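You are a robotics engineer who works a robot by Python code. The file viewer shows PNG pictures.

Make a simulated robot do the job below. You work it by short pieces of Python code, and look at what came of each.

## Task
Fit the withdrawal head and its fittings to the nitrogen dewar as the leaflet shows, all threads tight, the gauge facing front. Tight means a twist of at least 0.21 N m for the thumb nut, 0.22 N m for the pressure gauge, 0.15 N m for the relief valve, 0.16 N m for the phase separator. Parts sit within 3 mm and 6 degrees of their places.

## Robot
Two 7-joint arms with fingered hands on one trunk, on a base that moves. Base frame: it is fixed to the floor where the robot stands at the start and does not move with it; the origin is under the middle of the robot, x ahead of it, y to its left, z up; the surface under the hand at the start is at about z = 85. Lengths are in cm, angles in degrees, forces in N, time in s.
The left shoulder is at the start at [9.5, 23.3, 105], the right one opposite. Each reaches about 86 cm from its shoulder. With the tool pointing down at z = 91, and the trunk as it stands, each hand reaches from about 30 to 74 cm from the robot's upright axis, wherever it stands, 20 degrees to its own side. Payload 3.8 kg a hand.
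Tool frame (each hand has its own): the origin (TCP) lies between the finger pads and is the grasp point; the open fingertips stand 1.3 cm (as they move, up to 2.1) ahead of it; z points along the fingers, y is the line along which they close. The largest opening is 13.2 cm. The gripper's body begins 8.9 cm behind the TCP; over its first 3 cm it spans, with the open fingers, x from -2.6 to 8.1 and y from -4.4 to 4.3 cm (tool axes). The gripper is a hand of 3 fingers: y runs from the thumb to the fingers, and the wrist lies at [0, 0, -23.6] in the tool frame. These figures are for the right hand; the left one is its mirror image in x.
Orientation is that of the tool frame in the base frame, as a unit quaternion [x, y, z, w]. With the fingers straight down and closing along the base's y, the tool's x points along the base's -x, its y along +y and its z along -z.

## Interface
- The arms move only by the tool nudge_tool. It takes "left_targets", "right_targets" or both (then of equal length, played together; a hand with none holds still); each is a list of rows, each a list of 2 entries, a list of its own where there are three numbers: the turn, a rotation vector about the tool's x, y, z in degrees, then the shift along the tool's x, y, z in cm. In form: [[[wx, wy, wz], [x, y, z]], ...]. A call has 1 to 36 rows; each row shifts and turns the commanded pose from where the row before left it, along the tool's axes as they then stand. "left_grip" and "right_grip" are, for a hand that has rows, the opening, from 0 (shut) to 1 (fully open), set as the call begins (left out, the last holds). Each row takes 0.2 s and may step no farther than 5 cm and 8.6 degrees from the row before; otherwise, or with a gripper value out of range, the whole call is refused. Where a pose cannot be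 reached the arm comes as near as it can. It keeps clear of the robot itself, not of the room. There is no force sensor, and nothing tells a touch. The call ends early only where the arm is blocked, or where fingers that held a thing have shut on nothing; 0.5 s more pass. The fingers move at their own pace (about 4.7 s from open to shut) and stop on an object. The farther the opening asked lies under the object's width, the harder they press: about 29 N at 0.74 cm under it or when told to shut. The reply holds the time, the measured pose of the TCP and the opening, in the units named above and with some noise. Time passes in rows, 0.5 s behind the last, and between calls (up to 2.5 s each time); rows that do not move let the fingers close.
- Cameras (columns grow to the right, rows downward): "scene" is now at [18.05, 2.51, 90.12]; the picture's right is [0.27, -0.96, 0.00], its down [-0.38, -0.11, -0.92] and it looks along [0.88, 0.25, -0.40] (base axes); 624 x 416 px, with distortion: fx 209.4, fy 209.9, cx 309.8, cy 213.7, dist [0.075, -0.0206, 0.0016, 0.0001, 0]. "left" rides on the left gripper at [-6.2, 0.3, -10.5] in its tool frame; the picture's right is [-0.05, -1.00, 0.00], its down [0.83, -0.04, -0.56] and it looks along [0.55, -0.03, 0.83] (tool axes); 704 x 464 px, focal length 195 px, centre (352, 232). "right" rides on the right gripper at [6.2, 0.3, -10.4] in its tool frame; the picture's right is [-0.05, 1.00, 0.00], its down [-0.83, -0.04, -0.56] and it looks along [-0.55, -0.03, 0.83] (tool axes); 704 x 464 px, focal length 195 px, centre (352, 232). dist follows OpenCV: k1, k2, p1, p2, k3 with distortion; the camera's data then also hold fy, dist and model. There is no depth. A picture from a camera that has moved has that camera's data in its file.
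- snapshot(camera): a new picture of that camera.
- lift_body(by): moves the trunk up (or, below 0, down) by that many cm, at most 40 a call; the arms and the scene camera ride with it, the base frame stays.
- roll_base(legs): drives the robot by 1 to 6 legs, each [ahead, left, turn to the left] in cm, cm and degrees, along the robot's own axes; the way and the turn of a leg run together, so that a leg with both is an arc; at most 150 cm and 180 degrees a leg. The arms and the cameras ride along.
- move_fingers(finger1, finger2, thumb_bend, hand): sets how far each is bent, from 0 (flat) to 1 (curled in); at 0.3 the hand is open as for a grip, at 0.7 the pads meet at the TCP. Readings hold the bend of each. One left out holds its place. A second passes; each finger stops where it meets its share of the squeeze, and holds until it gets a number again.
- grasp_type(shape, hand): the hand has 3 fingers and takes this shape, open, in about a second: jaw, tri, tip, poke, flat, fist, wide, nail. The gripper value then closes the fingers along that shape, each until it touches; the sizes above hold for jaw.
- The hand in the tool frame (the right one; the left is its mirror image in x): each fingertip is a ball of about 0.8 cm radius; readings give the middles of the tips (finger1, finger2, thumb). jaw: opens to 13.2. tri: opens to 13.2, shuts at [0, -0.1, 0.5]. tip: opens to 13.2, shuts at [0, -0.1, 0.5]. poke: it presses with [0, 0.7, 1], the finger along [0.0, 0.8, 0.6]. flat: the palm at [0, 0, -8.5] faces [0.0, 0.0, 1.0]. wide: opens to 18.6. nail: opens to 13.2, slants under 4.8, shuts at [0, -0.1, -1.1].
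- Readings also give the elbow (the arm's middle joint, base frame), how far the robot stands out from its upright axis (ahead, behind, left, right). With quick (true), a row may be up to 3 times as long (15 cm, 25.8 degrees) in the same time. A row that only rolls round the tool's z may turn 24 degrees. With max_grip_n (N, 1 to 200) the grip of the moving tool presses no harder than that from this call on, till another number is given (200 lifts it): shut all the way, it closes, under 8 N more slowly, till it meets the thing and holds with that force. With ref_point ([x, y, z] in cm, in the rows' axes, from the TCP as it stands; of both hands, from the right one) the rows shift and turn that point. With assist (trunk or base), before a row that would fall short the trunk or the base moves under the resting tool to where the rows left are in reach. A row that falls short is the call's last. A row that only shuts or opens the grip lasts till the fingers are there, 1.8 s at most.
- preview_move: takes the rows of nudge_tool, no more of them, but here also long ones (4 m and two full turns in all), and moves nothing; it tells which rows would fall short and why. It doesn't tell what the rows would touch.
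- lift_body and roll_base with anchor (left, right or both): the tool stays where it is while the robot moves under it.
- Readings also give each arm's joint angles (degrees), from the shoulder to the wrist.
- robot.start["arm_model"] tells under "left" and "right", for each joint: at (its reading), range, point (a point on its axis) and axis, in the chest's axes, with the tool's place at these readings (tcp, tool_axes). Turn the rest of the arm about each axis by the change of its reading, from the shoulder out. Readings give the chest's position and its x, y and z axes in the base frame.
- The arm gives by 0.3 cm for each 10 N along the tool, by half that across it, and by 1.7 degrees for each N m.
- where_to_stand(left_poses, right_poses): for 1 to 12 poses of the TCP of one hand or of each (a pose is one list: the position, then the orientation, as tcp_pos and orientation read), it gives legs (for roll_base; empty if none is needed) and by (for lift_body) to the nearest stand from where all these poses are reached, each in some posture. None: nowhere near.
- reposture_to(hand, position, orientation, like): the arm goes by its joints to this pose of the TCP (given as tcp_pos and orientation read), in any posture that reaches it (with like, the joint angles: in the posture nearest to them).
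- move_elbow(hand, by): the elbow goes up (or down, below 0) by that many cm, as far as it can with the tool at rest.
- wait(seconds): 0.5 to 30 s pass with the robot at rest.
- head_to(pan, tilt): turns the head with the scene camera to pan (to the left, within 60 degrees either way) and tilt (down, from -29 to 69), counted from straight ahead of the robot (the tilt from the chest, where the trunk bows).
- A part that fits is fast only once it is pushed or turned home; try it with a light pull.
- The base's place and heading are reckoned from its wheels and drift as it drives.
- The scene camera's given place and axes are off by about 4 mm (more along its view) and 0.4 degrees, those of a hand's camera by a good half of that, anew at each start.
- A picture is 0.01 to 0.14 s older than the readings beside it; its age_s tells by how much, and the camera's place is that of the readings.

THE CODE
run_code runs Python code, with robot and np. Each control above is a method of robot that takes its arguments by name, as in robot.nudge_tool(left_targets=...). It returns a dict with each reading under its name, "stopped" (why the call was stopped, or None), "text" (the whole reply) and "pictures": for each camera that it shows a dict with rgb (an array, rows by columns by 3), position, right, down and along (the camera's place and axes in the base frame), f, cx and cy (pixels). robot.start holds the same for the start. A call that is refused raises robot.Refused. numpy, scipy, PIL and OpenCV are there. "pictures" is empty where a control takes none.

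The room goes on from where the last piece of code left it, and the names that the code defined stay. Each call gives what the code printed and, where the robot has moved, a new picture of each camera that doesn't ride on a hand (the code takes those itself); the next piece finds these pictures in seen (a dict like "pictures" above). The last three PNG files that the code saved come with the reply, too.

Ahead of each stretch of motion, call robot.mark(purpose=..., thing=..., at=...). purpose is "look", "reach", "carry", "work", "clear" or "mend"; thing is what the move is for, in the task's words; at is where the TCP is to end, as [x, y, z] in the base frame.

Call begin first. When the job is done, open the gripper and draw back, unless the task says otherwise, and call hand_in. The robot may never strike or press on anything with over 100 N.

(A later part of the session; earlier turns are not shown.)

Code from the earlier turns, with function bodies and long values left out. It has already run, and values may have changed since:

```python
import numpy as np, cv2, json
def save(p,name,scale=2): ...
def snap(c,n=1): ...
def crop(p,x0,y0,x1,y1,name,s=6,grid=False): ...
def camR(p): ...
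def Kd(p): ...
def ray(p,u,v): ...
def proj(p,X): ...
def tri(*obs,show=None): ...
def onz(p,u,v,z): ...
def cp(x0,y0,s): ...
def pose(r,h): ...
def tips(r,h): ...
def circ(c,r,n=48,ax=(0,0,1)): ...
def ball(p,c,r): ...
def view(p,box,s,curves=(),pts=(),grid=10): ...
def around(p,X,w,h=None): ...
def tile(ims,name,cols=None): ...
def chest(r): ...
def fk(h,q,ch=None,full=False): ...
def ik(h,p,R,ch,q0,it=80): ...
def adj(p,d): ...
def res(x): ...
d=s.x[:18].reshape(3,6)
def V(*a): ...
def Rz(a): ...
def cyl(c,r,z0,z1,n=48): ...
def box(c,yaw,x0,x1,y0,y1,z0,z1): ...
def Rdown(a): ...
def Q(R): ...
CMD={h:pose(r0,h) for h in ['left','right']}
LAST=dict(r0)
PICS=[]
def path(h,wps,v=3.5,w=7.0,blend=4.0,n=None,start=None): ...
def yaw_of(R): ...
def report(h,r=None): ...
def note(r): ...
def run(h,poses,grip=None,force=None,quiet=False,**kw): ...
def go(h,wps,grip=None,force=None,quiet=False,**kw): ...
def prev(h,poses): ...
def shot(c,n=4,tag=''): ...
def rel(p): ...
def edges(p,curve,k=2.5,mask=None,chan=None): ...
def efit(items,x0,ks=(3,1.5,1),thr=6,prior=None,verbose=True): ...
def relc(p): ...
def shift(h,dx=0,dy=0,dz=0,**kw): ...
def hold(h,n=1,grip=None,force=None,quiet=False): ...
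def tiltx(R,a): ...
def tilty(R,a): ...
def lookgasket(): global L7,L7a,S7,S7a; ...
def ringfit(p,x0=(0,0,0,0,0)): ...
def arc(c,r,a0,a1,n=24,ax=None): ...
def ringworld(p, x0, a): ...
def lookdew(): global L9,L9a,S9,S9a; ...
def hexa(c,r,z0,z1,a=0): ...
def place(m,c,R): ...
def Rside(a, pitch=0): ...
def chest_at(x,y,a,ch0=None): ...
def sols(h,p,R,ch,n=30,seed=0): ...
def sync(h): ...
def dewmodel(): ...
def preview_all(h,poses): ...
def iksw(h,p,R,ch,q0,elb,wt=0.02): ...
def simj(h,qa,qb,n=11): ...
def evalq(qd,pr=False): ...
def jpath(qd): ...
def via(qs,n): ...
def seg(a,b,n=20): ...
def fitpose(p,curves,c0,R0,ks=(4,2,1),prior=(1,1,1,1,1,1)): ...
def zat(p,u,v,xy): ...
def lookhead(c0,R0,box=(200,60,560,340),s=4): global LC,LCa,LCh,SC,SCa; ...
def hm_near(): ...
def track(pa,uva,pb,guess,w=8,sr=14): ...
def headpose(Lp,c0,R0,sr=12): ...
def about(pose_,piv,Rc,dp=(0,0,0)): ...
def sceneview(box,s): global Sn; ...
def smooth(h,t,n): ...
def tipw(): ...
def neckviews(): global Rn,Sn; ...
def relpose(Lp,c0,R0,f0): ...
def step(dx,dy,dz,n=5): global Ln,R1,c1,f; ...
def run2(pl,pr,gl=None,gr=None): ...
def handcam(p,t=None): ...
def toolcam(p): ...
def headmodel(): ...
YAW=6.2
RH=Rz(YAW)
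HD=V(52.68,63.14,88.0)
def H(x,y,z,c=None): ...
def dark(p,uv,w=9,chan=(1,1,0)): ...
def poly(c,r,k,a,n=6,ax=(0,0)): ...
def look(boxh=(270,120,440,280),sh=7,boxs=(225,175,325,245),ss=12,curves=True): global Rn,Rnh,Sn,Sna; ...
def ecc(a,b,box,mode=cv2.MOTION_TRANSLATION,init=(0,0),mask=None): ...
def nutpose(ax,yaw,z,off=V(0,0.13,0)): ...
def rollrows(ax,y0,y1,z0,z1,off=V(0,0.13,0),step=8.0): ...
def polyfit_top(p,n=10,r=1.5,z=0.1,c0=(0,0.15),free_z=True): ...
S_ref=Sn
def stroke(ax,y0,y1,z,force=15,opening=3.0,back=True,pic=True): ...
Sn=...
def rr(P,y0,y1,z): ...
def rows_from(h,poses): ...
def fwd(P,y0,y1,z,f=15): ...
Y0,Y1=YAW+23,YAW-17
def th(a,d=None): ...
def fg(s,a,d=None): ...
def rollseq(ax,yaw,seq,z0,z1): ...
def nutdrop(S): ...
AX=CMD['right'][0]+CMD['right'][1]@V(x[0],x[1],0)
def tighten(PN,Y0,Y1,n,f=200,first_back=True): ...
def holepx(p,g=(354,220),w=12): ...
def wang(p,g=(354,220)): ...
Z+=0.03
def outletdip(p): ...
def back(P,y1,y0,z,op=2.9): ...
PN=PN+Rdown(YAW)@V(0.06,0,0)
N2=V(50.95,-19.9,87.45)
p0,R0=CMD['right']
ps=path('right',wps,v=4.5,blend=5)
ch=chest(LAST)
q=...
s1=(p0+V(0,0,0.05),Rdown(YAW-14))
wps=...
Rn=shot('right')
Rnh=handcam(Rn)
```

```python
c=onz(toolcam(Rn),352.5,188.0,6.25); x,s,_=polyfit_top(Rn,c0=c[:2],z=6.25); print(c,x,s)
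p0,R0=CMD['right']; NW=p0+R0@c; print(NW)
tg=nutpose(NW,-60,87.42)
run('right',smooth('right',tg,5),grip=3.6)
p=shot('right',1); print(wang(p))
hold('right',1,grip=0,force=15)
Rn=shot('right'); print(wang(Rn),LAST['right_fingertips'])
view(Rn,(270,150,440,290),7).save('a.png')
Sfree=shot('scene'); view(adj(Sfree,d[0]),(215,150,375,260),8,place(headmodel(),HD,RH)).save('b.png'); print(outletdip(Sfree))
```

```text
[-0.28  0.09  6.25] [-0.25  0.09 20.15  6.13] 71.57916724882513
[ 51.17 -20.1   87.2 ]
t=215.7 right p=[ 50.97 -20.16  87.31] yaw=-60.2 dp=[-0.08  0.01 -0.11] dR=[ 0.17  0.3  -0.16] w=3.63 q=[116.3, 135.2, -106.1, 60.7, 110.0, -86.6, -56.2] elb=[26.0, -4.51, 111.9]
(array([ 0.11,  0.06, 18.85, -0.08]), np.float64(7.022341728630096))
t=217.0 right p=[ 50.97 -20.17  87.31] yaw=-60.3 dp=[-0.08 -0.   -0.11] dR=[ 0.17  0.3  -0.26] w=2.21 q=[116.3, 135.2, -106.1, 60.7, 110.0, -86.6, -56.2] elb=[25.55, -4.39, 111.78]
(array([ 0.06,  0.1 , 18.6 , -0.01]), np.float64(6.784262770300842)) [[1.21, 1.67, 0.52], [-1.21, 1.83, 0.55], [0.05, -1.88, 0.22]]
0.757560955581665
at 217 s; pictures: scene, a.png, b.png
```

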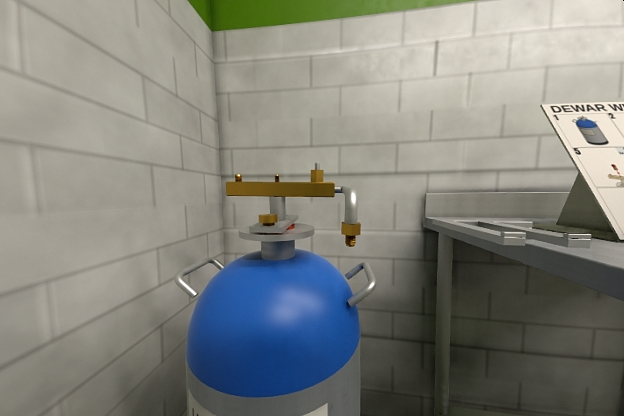

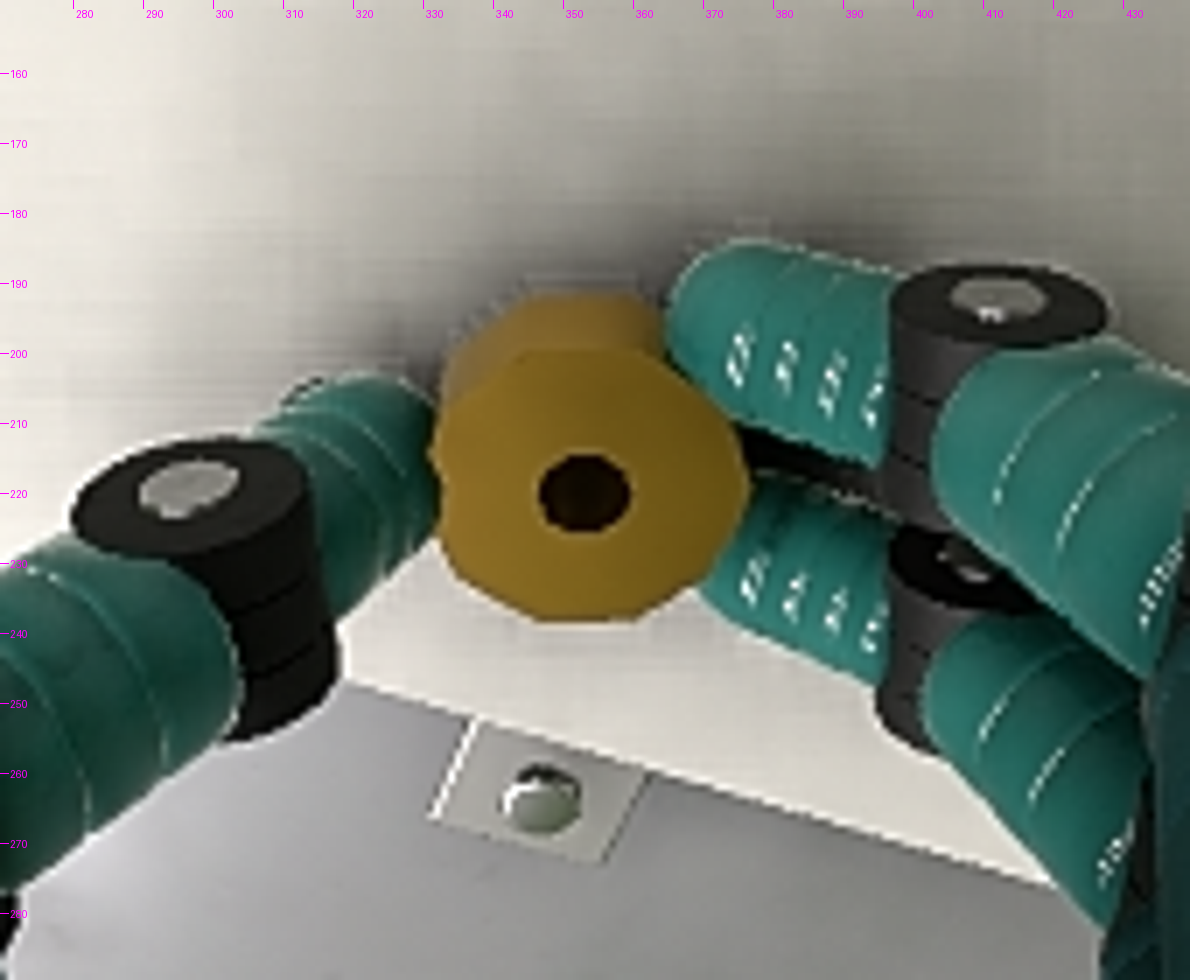

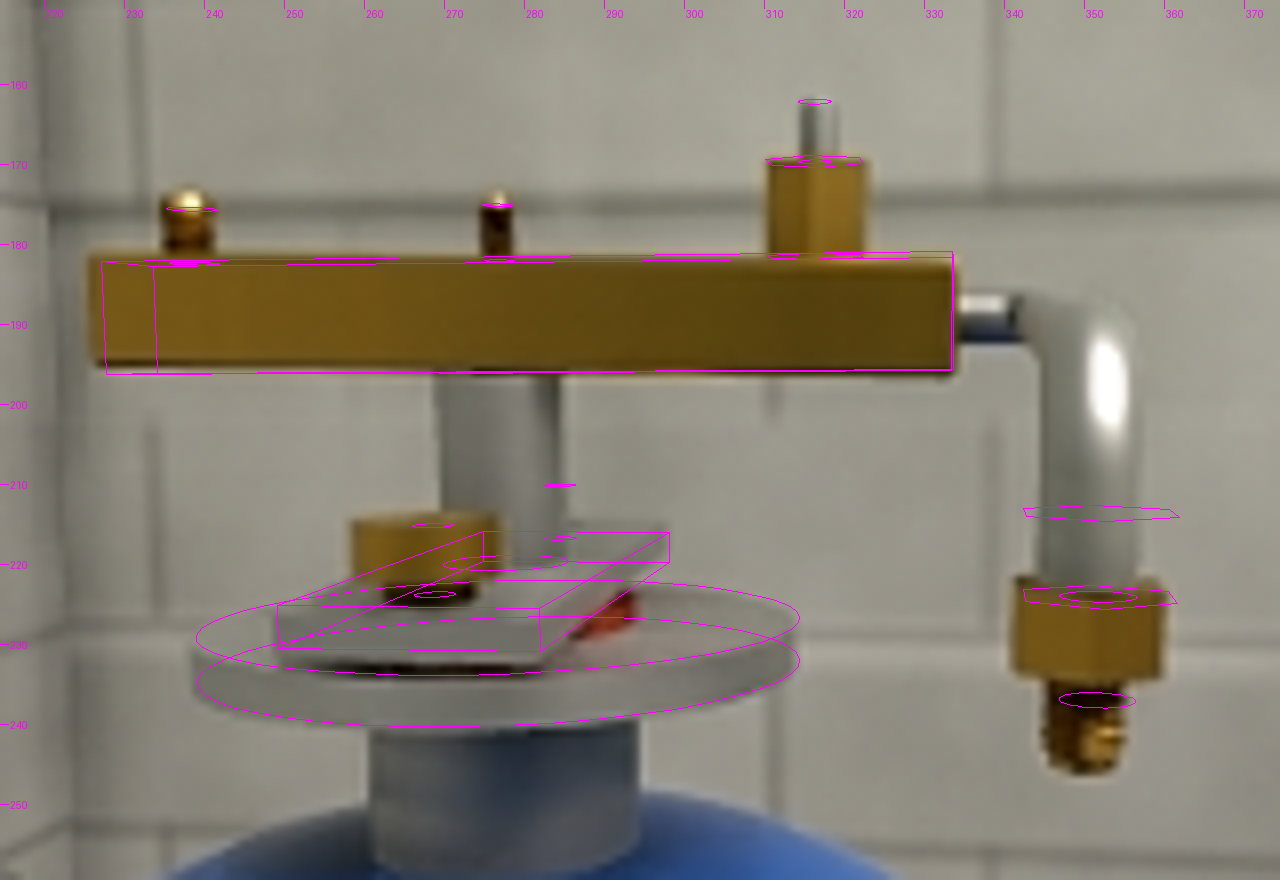

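```python
A=[p for p in PICS if p['cam']=='scene' and abs(p['rd']['t']-187.1)<0.05][0]
B=[p for p in PICS if p['cam']=='scene' and abs(p['rd']['t']-207.9)<0.05][-1]
C0=[p for p in PICS if p['cam']=='scene' and p['rd']['t']<115.5][-1]
tile([view(p,(235,203,320,248),9) for p in (C0,A,B,Sfree)],'a.png',2)
print(C0['position'],A['position'],B['position'],Sfree['position'])
```

```text
[18.29 49.37 93.24] [18.24 49.35 92.8 ] [18.22 49.35 92.88] [18.23 49.33 92.66]
at 217 s; pictures: a.png
```

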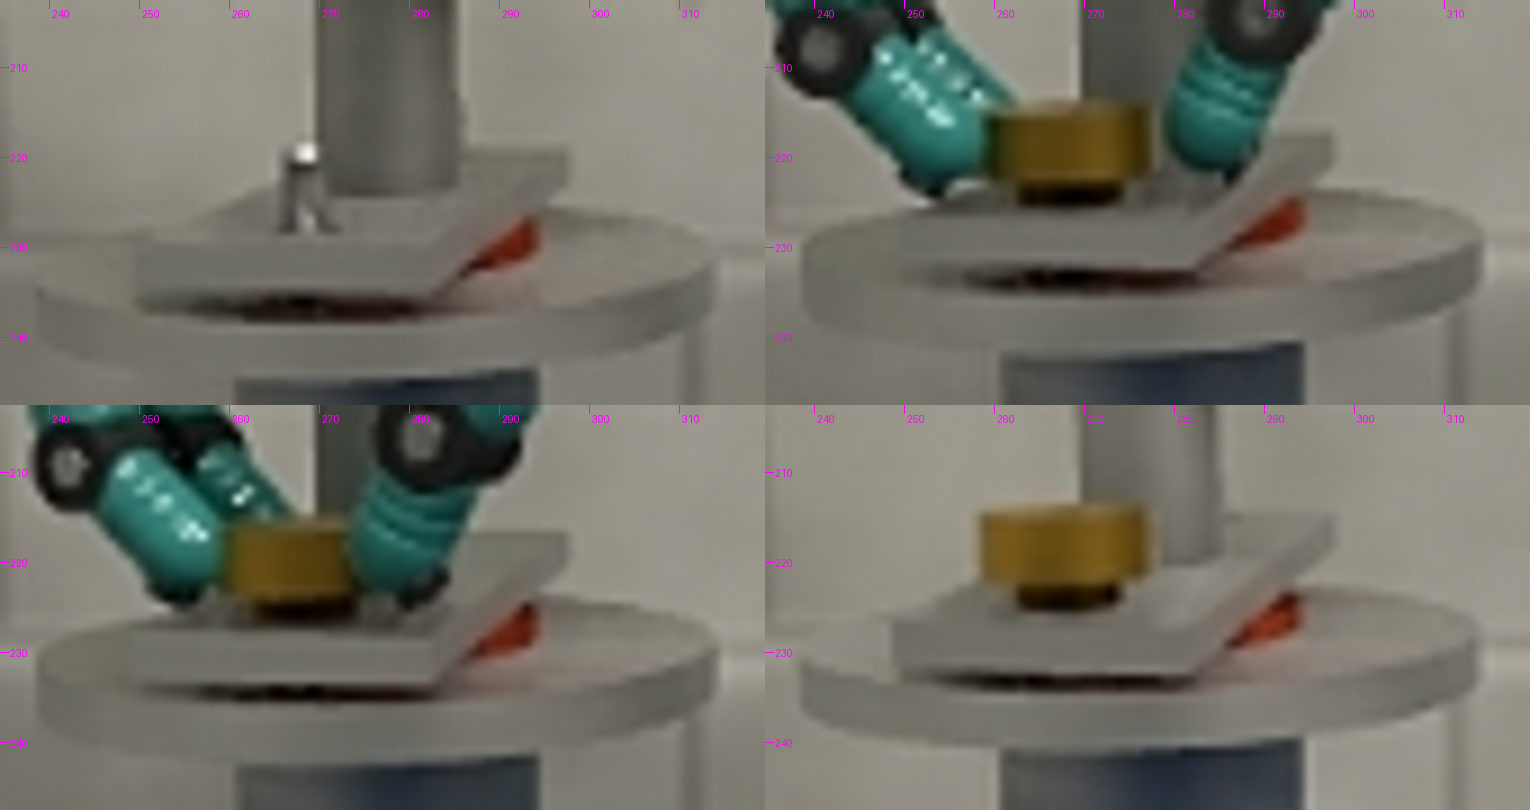

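```python
BX=H(5,0,0)+V(-0.03,-0.08,0)
robot.mark(purpose='carry',thing='thumb nut',at=[float(BX[0]),float(BX[1]),90.2])
p0,R0=CMD['right']
tg=nutpose(BX,YAW+16,94.6)
wps=[(p0+V(0,0.5,8),None),(V(51,-10,100),Rdown(-52)),(V(53,22,103),Rdown(-20)),(V(tg[0][0],tg[0][1]-1,103),Rdown(YAW+14)),(tg[0]+V(0,0,3),tg[1]),tg]
ps=path('right',wps,v=4.5,blend=4); print(len(ps))
if prev('right',ps): run('right',ps)
look(boxh=(270,120,440,270),sh=7,boxs=(235,150,335,245),ss=10); print(wang(Rn))
```

```text
24
every row is in reach
t=222.3 right p=[57.88 63.64 94.74] yaw=21.9 dp=[0.21 0.16 0.14] dR=[ 0.04 -0.22 -0.3 ] w=2.05 q=[131.6, 43.1, -78.1, 67.1, 103.2, -98.3, -32.4] elb=[49.87, 35.27, 113.24]
(array([ 0.03,  0.12, 18.34,  0.02]), np.float64(32.35079953533616))
at 222 s; pictures: scene, a.png, b.png
```

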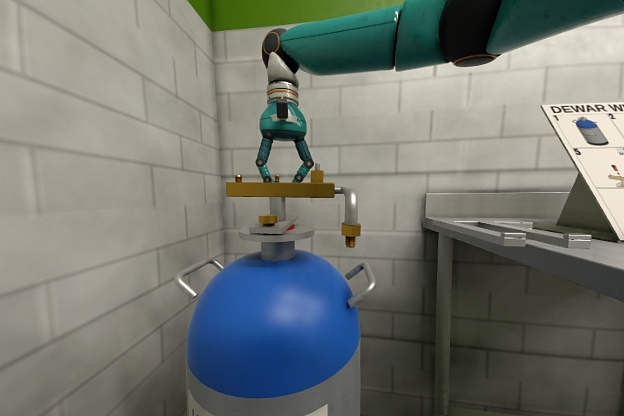

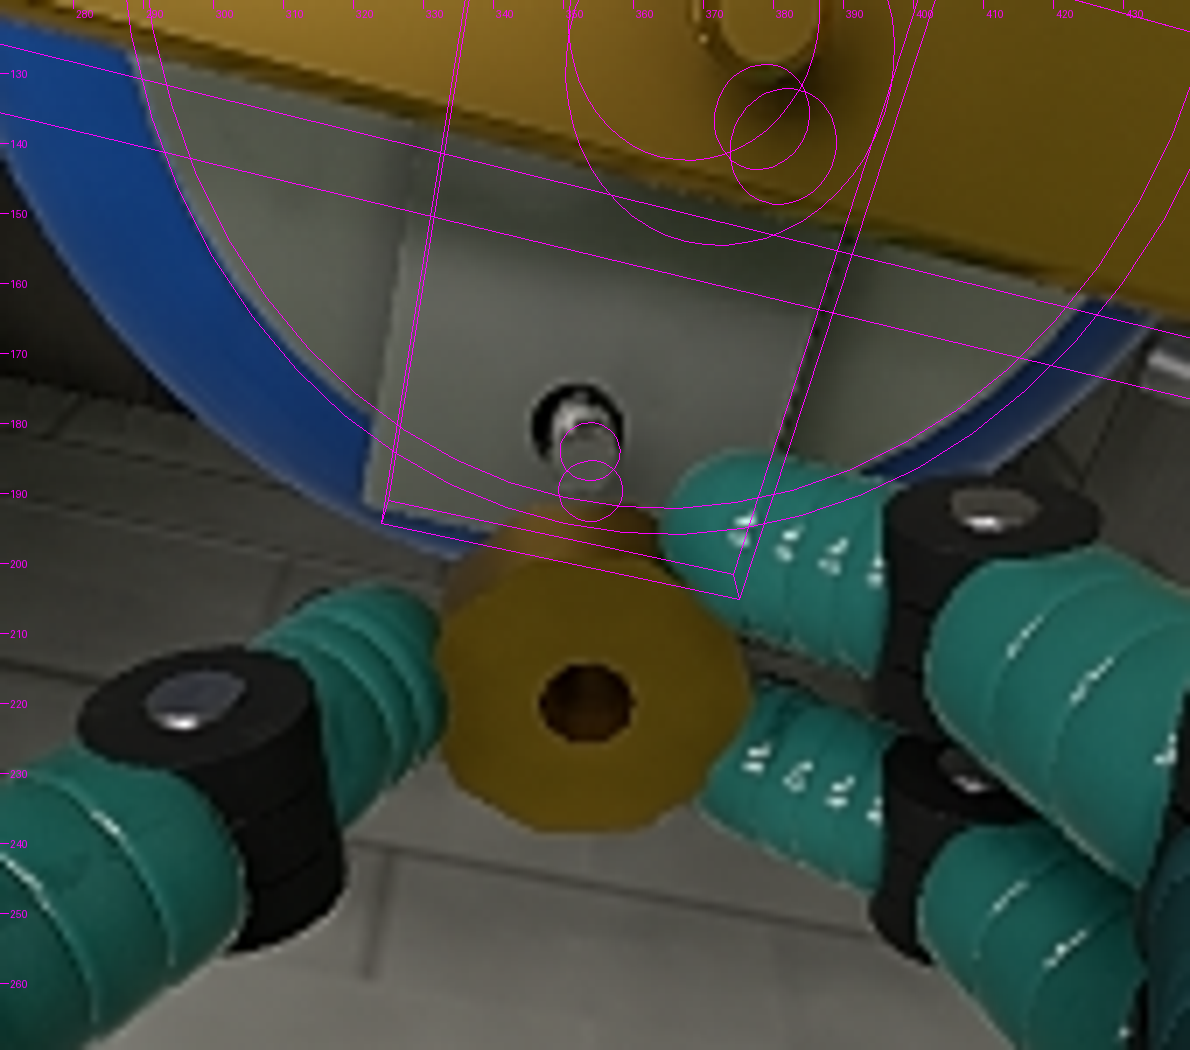

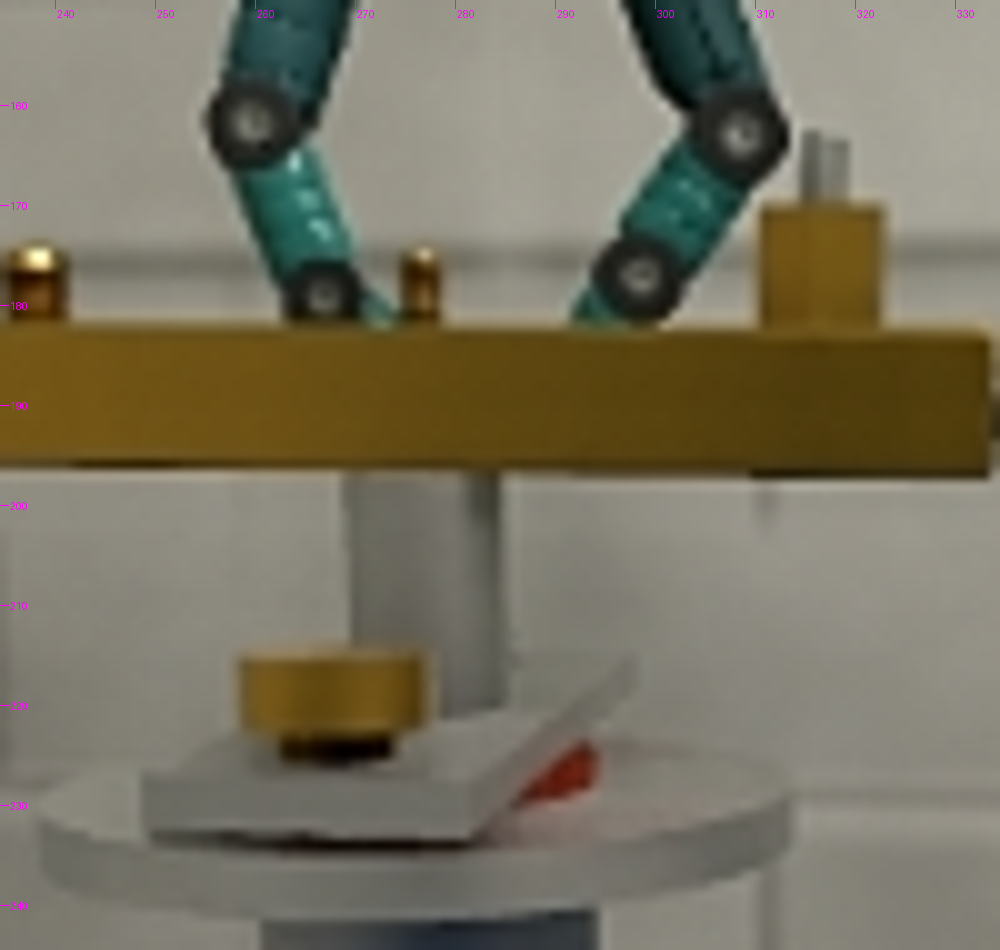

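```python
im=view(Rn,(338,168,368,198),30); from PIL import ImageOps; ImageOps.autocontrast(im).save('a.png')
for uv in [(352.6,185.0),(352.6,185.5)]:
    for z in (5.1,5.3): print(uv,z,onz(toolcam(Rn),uv[0],uv[1],z))
P=[p for p in PICS if p['cam']=='right' and p['rd']['t']<115.5][-1]
ImageOps.autocontrast(view(P,(338,172,368,202),30)).save('b.png'); print(P['cmd']['right'][0])
```

```text
(352.6, 185.0) 5.1 [0.43 0.12 5.1 ]
(352.6, 185.0) 5.3 [0.35 0.12 5.3 ]
(352.6, 185.5) 5.1 [0.38 0.12 5.1 ]
(352.6, 185.5) 5.3 [0.31 0.12 5.3 ]
[47.76 62.46 94.13]
at 222 s; pictures: a.png, b.png
```

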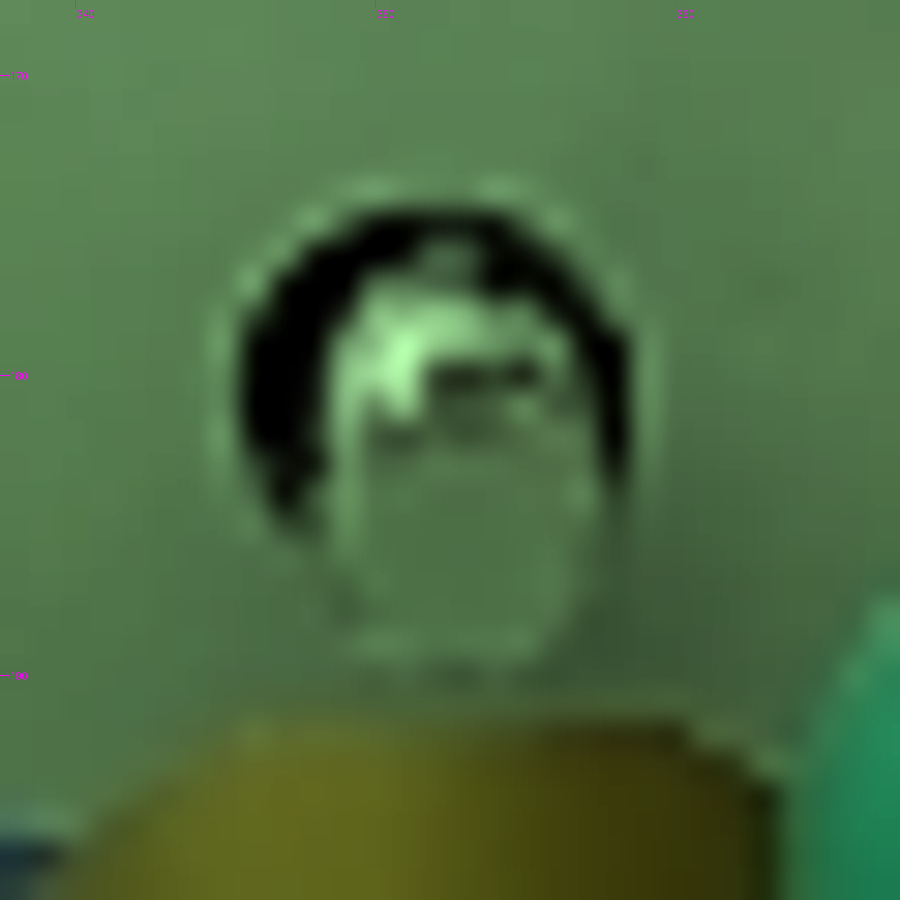

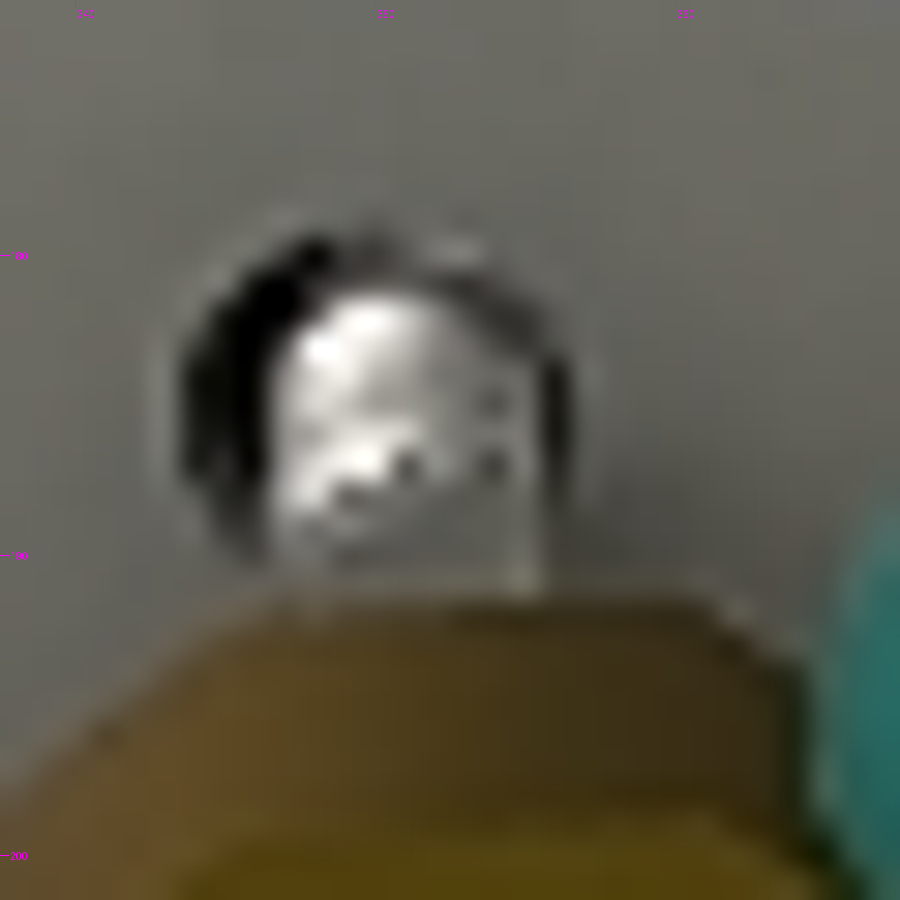

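```python
Rhov=Rn
p0,R0=CMD['right']
tg=(p0+R0@V(0.32,0,0)+V(0,0,-3.0),R0)
run('right',smooth('right',tg,4))
look(boxh=(300,150,400,250),sh=10,boxs=(255,190,315,240),ss=16,curves=False)
cor=onz(toolcam(Rhov),321.2,191.3,6.25); st=onz(toolcam(Rhov),352.7,185.5,5.1)
uv,sc=track(Rhov,(321.2,191.3),Rn,proj(toolcam(Rn),cor+V(-0.32,0,-3.0))[0],w=5,sr=6); print(uv,sc)
cor2=onz(toolcam(Rn),uv[0],uv[1],3.25); print(cor,cor2,'stud now',st+cor2-cor)
```

```text
t=223.3 right p=[57.46 63.4  91.78] yaw=21.9 dp=[0.09 0.04 0.18] dR=[ 0.04 -0.22 -0.3 ] w=2.06 q=[129.7, 44.5, -80.0, 71.6, 103.0, -94.6, -30.3] elb=[50.32, 34.18, 112.49]
[320. 204.] 0.4364180862903595
[-0.45 -2.78  6.25] [-0.29 -2.46  3.25] stud now [0.55 0.44 2.1 ]
at 223 s; pictures: scene, a.png, b.png
```

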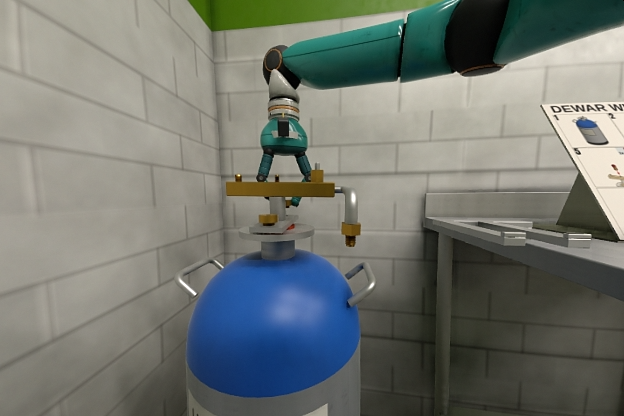

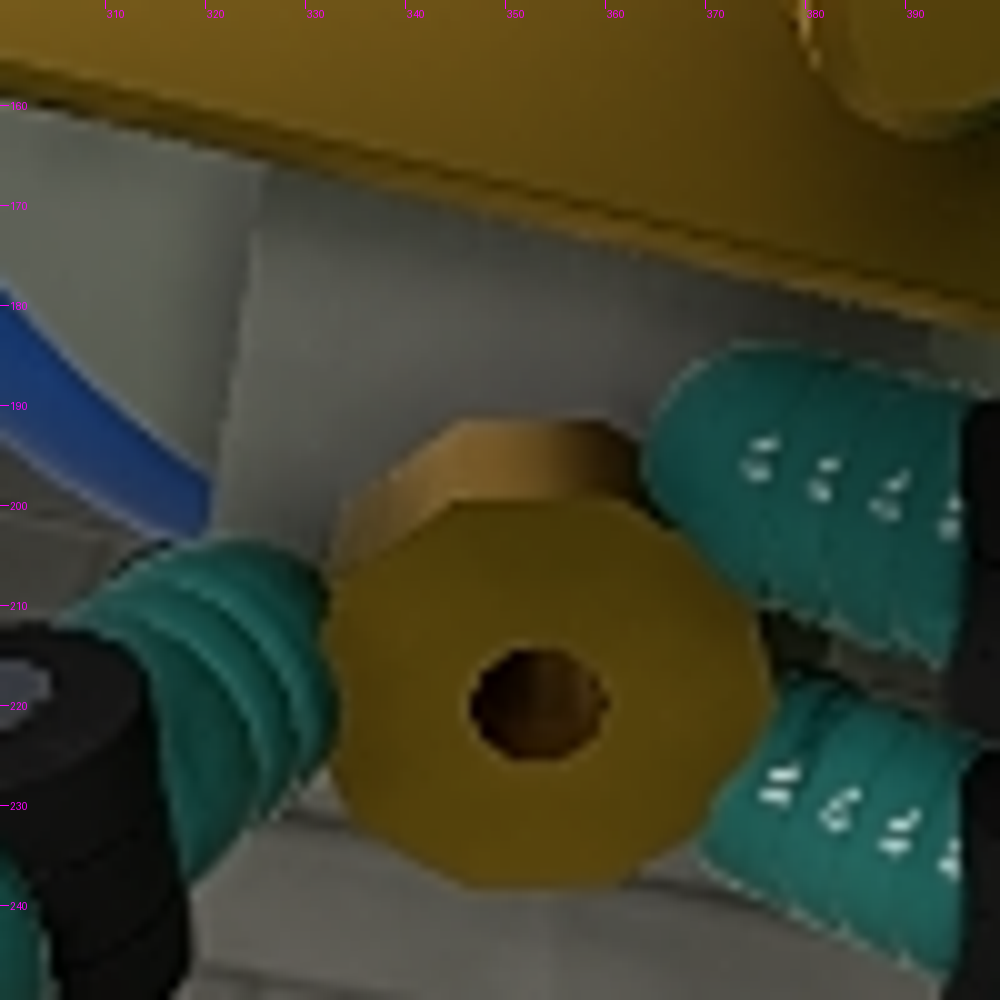

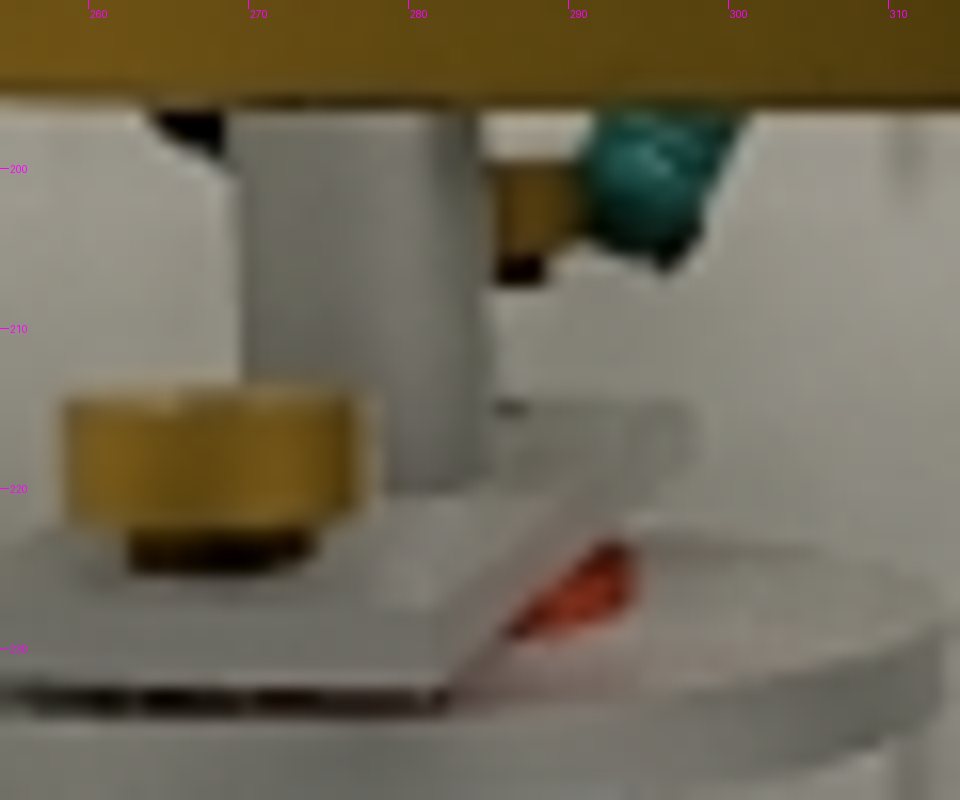

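```python
qa,qb=toolcam(Rhov),toolcam(Rn)
def arcs(c,r,a0,a1,n=30): a=np.radians(np.linspace(a0,a1,n)); return np.c_[c[0]+r*np.cos(a),c[1]+r*np.sin(a),np.full(n,c[2])]
c0=V(0.38,0.12,7.9)+5*V(np.cos(np.radians(16)),np.sin(np.radians(16)),0)
xa=efit([(qa,lambda x:arcs(c0+V(x[0],x[1],0),6.584+x[2],222,272)),(qa,lambda x:arcs(c0+V(x[0],x[1],0),6.584+x[2],135,160))],np.zeros(3),ks=(5,2,1))
c1=c0+V(xa[0]-0.32,xa[1],-3)
xb=efit([(qb,lambda x:arcs(c1+V(x[0],x[1],0),6.584+xa[2],222,255))],np.zeros(2),ks=(4,2,1))
print(xa,xb)
tile([view(qa,(270,110,450,230),6,[arcs(c0+V(xa[0],xa[1],0),6.584+xa[2],100,290)]),view(qb,(270,110,450,230),6,[arcs(c1,6.584+xa[2],100,290)])],'a.png',1)
```

```text
fit [-0.067, 0.008, 0.023] med 0.08 [26, 28]
fit [-0.232, 0.111] med 0.1 [30]
[-0.07  0.01  0.02] [-0.23  0.11]
at 223 s; pictures: a.png
```

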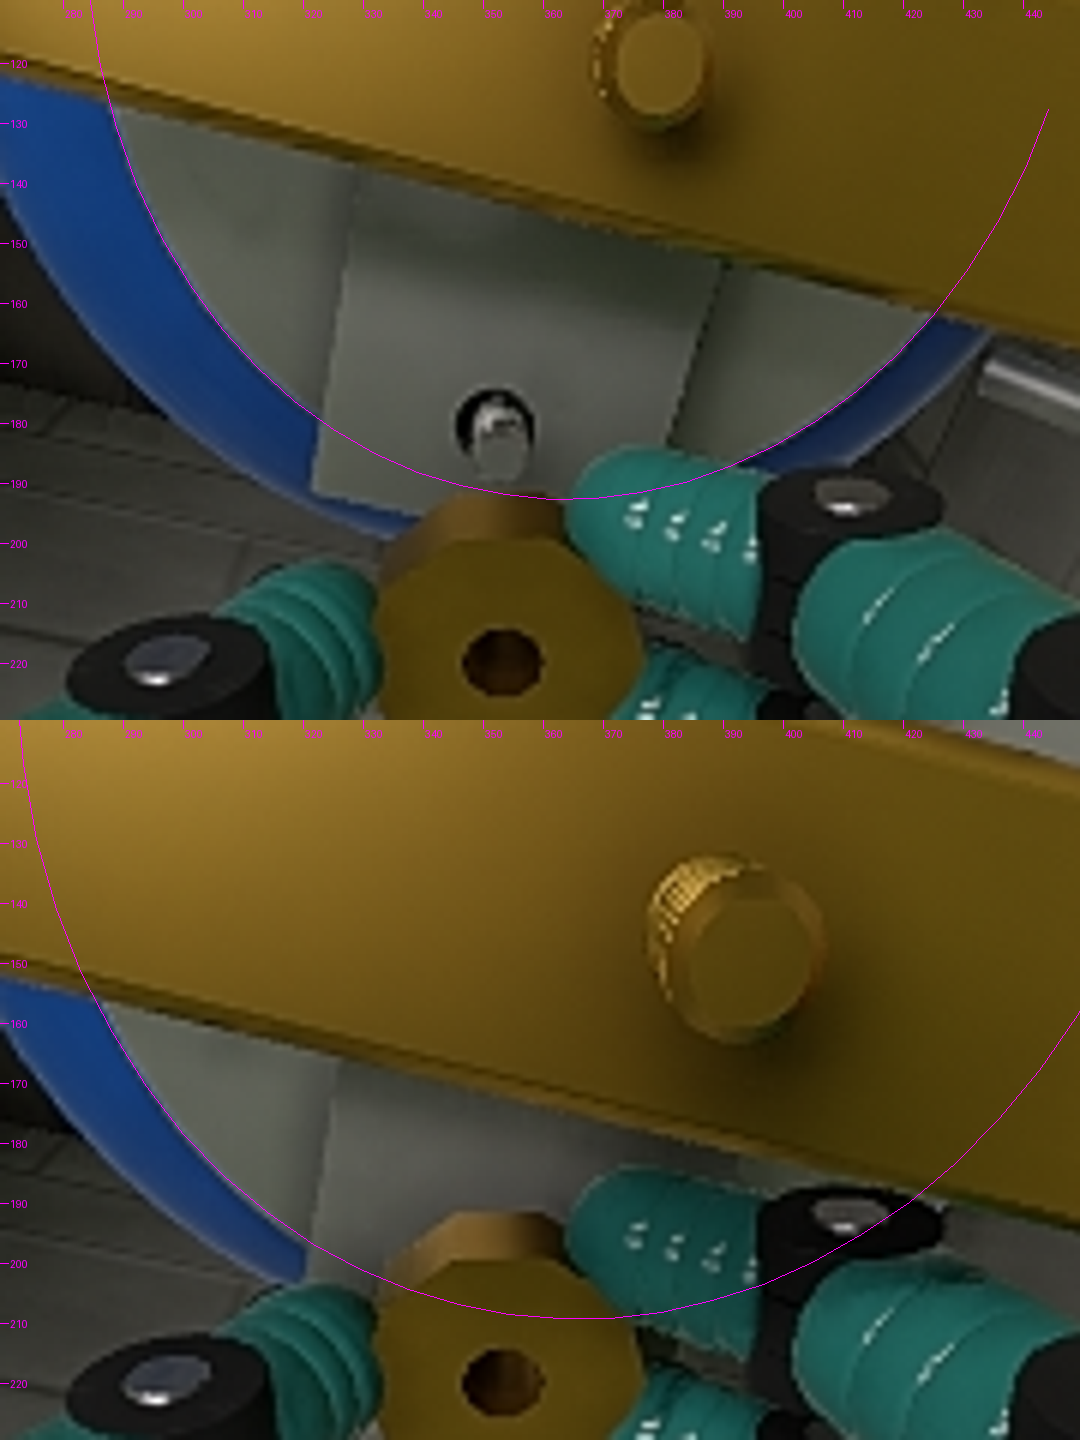

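```python
p0,R0=CMD['right']; p1=p0+R0@V(-0.17,0.08,0)
run('right',[(p1+V(0,0,-z),R0) for z in (0.1,0.3,0.65,1.0,1.3,1.55)])
look(boxh=(290,150,420,270),sh=8,boxs=(230,160,375,255),ss=9,curves=False); print(wang(Rn),outletdip(Sn))
```

```text
t=224.9 right p=[57.66 63.42 90.34] yaw=21.8 dp=[ 0.16 -0.08  0.29] dR=[ 0.18 -0.32 -0.41] w=2.1 q=[128.2, 44.2, -80.1, 71.9, 102.0, -93.2, -30.2] elb=[50.63, 34.7, 111.6]
(array([ 0.03,  0.12, 20.13, -0.04]), np.float64(34.30424072052172)) 0.7803055405426025
at 225 s; pictures: scene, a.png, b.png
```

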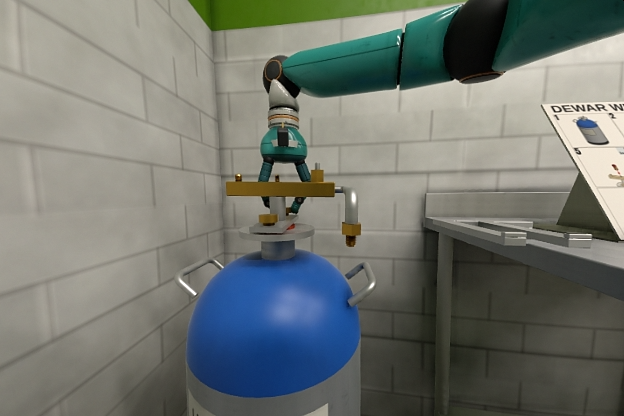

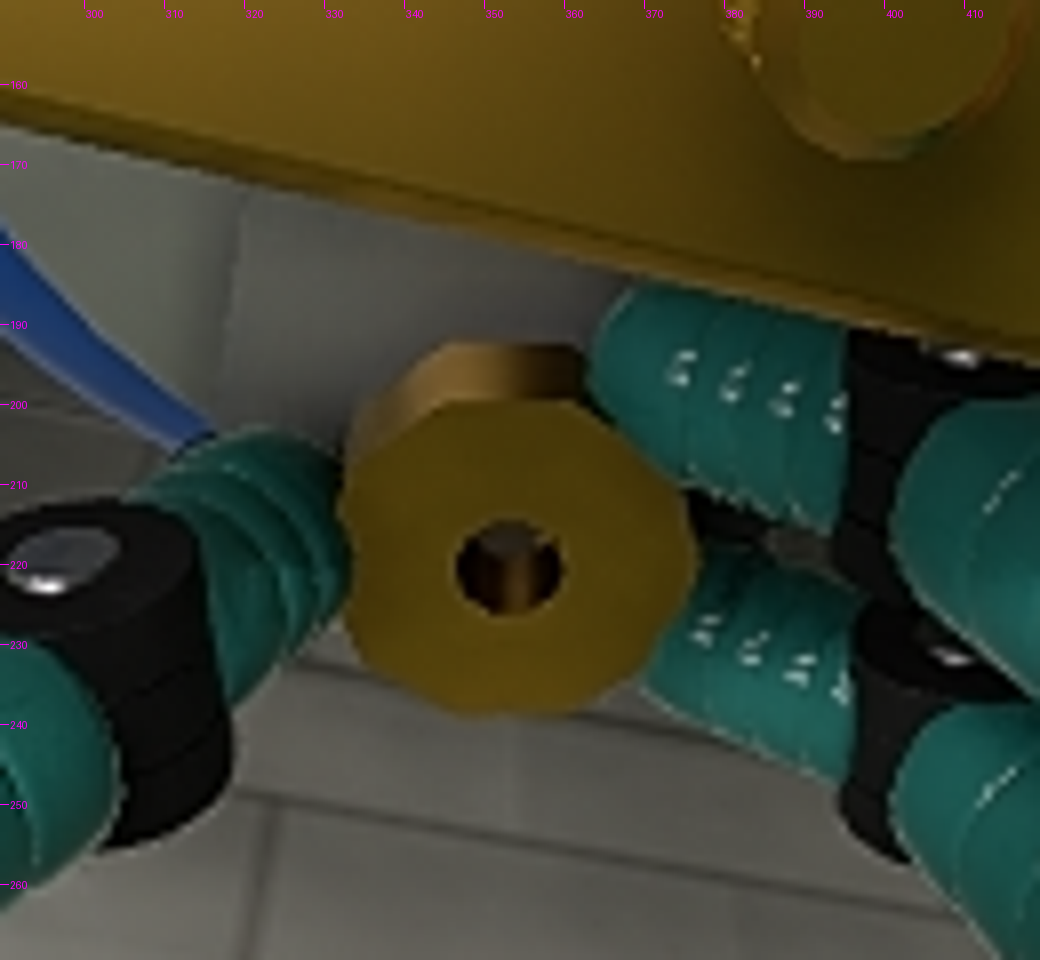

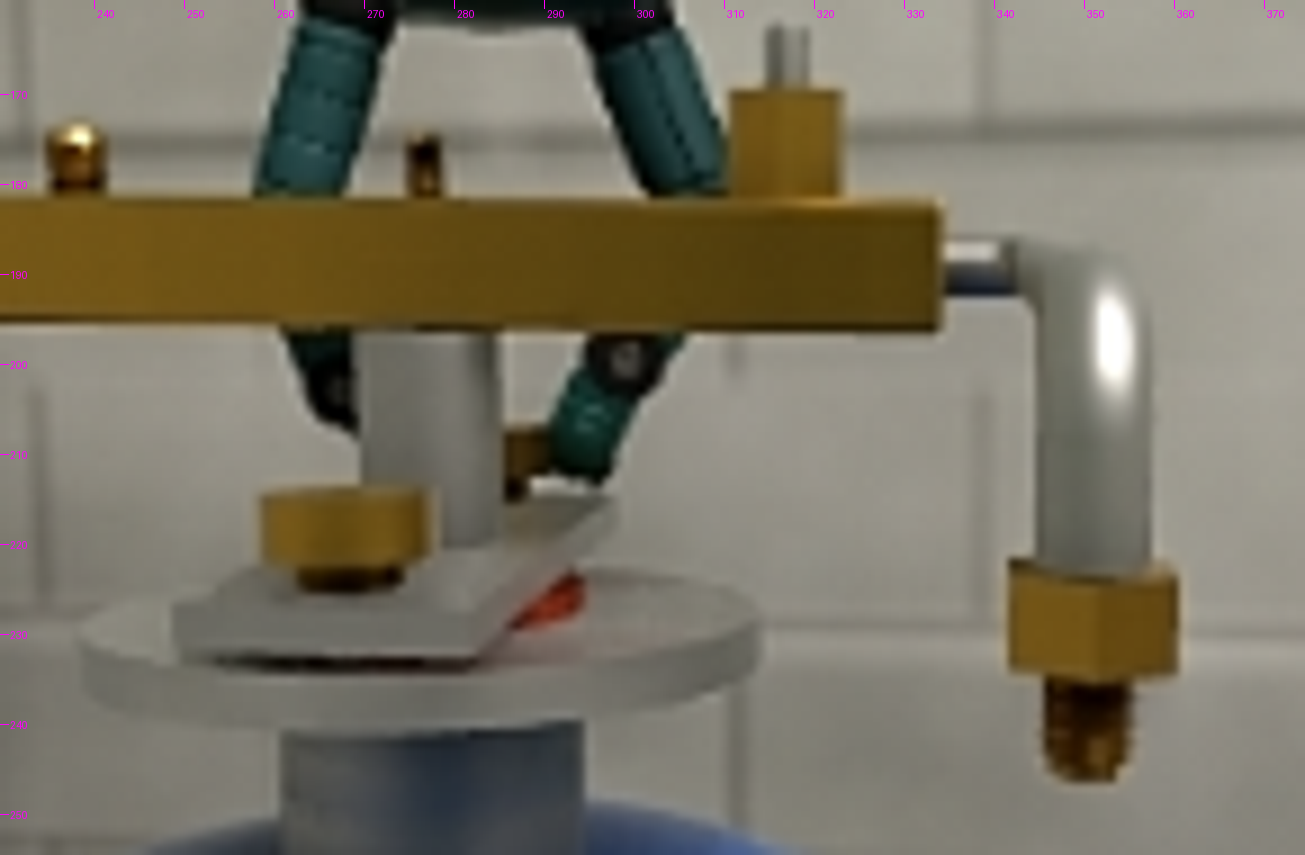

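```python
p0,R0=CMD['right']; PB=p0.copy(); Z=p0[2]
robot.mark(purpose='work',thing='thumb nut',at=[float(PB[0]),float(PB[1]),89.7])
B0,B1=YAW+16,YAW-23
run('right',rr(PB,B0,B1,Z-0.1)[1:]); print(wang(shot('right',1)))
Z+=0.08
back(PB,B1,B0,Z); x,w=wang(shot('right',1)); print(x,w)
PB=PB+Rdown(B0)@V(x[0]-0.03,x[1]-0.15,0)*0.8
fwd(PB,B0,B1,Z-0.12); print(wang(shot('right',1)))
run('right',[CMD['right']]*2+[(V(PB[0],PB[1],Z-0.08),Rdown(YAW+t)) for t in (-18,-11,-5.5)],grip=2.8)
look(boxh=(290,150,420,270),sh=8,boxs=(230,160,375,255),ss=9,curves=False); print(wang(Rn),outletdip(Sn),LAST['right_fingertips'])
```

```text
t=226.0 right p=[57.61 63.55 90.23] yaw=-16.8 dp=[0.11 0.05 0.28] dR=[ 0.42 -0.29  0.  ] w=2.1 q=[129.1, 44.5, -81.8, 72.3, 103.2, -92.0, 8.4] elb=[50.47, 34.36, 111.83]
(array([ 0.03,  0.16, 20.2 , -0.05]), np.float64(0.9390276069820374))
[-0.13  0.13 24.34  0.1 ] 2.2380543171178893
(array([-0.07,  0.18, 24.  , -0.03]), np.float64(4.578966894016901))
t=232.0 right p=[57.68 63.37 90.28] yaw=0.7 dp=[ 0.05 -0.17  0.23] dR=[ 0.23 -0.11 -0.01] w=2.65 q=[128.5, 44.4, -81.3, 71.9, 102.9, -92.4, -9.3] elb=[50.39, 34.48, 112.09]
(array([ 0.1 ,  0.23,  3.65, -0.03]), np.float64(2.92399463895257)) 0.783004095840454 [[1.14, 2.0, 0.43], [-1.27, 2.19, 0.56], [0.01, -2.21, 0.48]]
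at 232 s; pictures: scene, a.png, b.png
```

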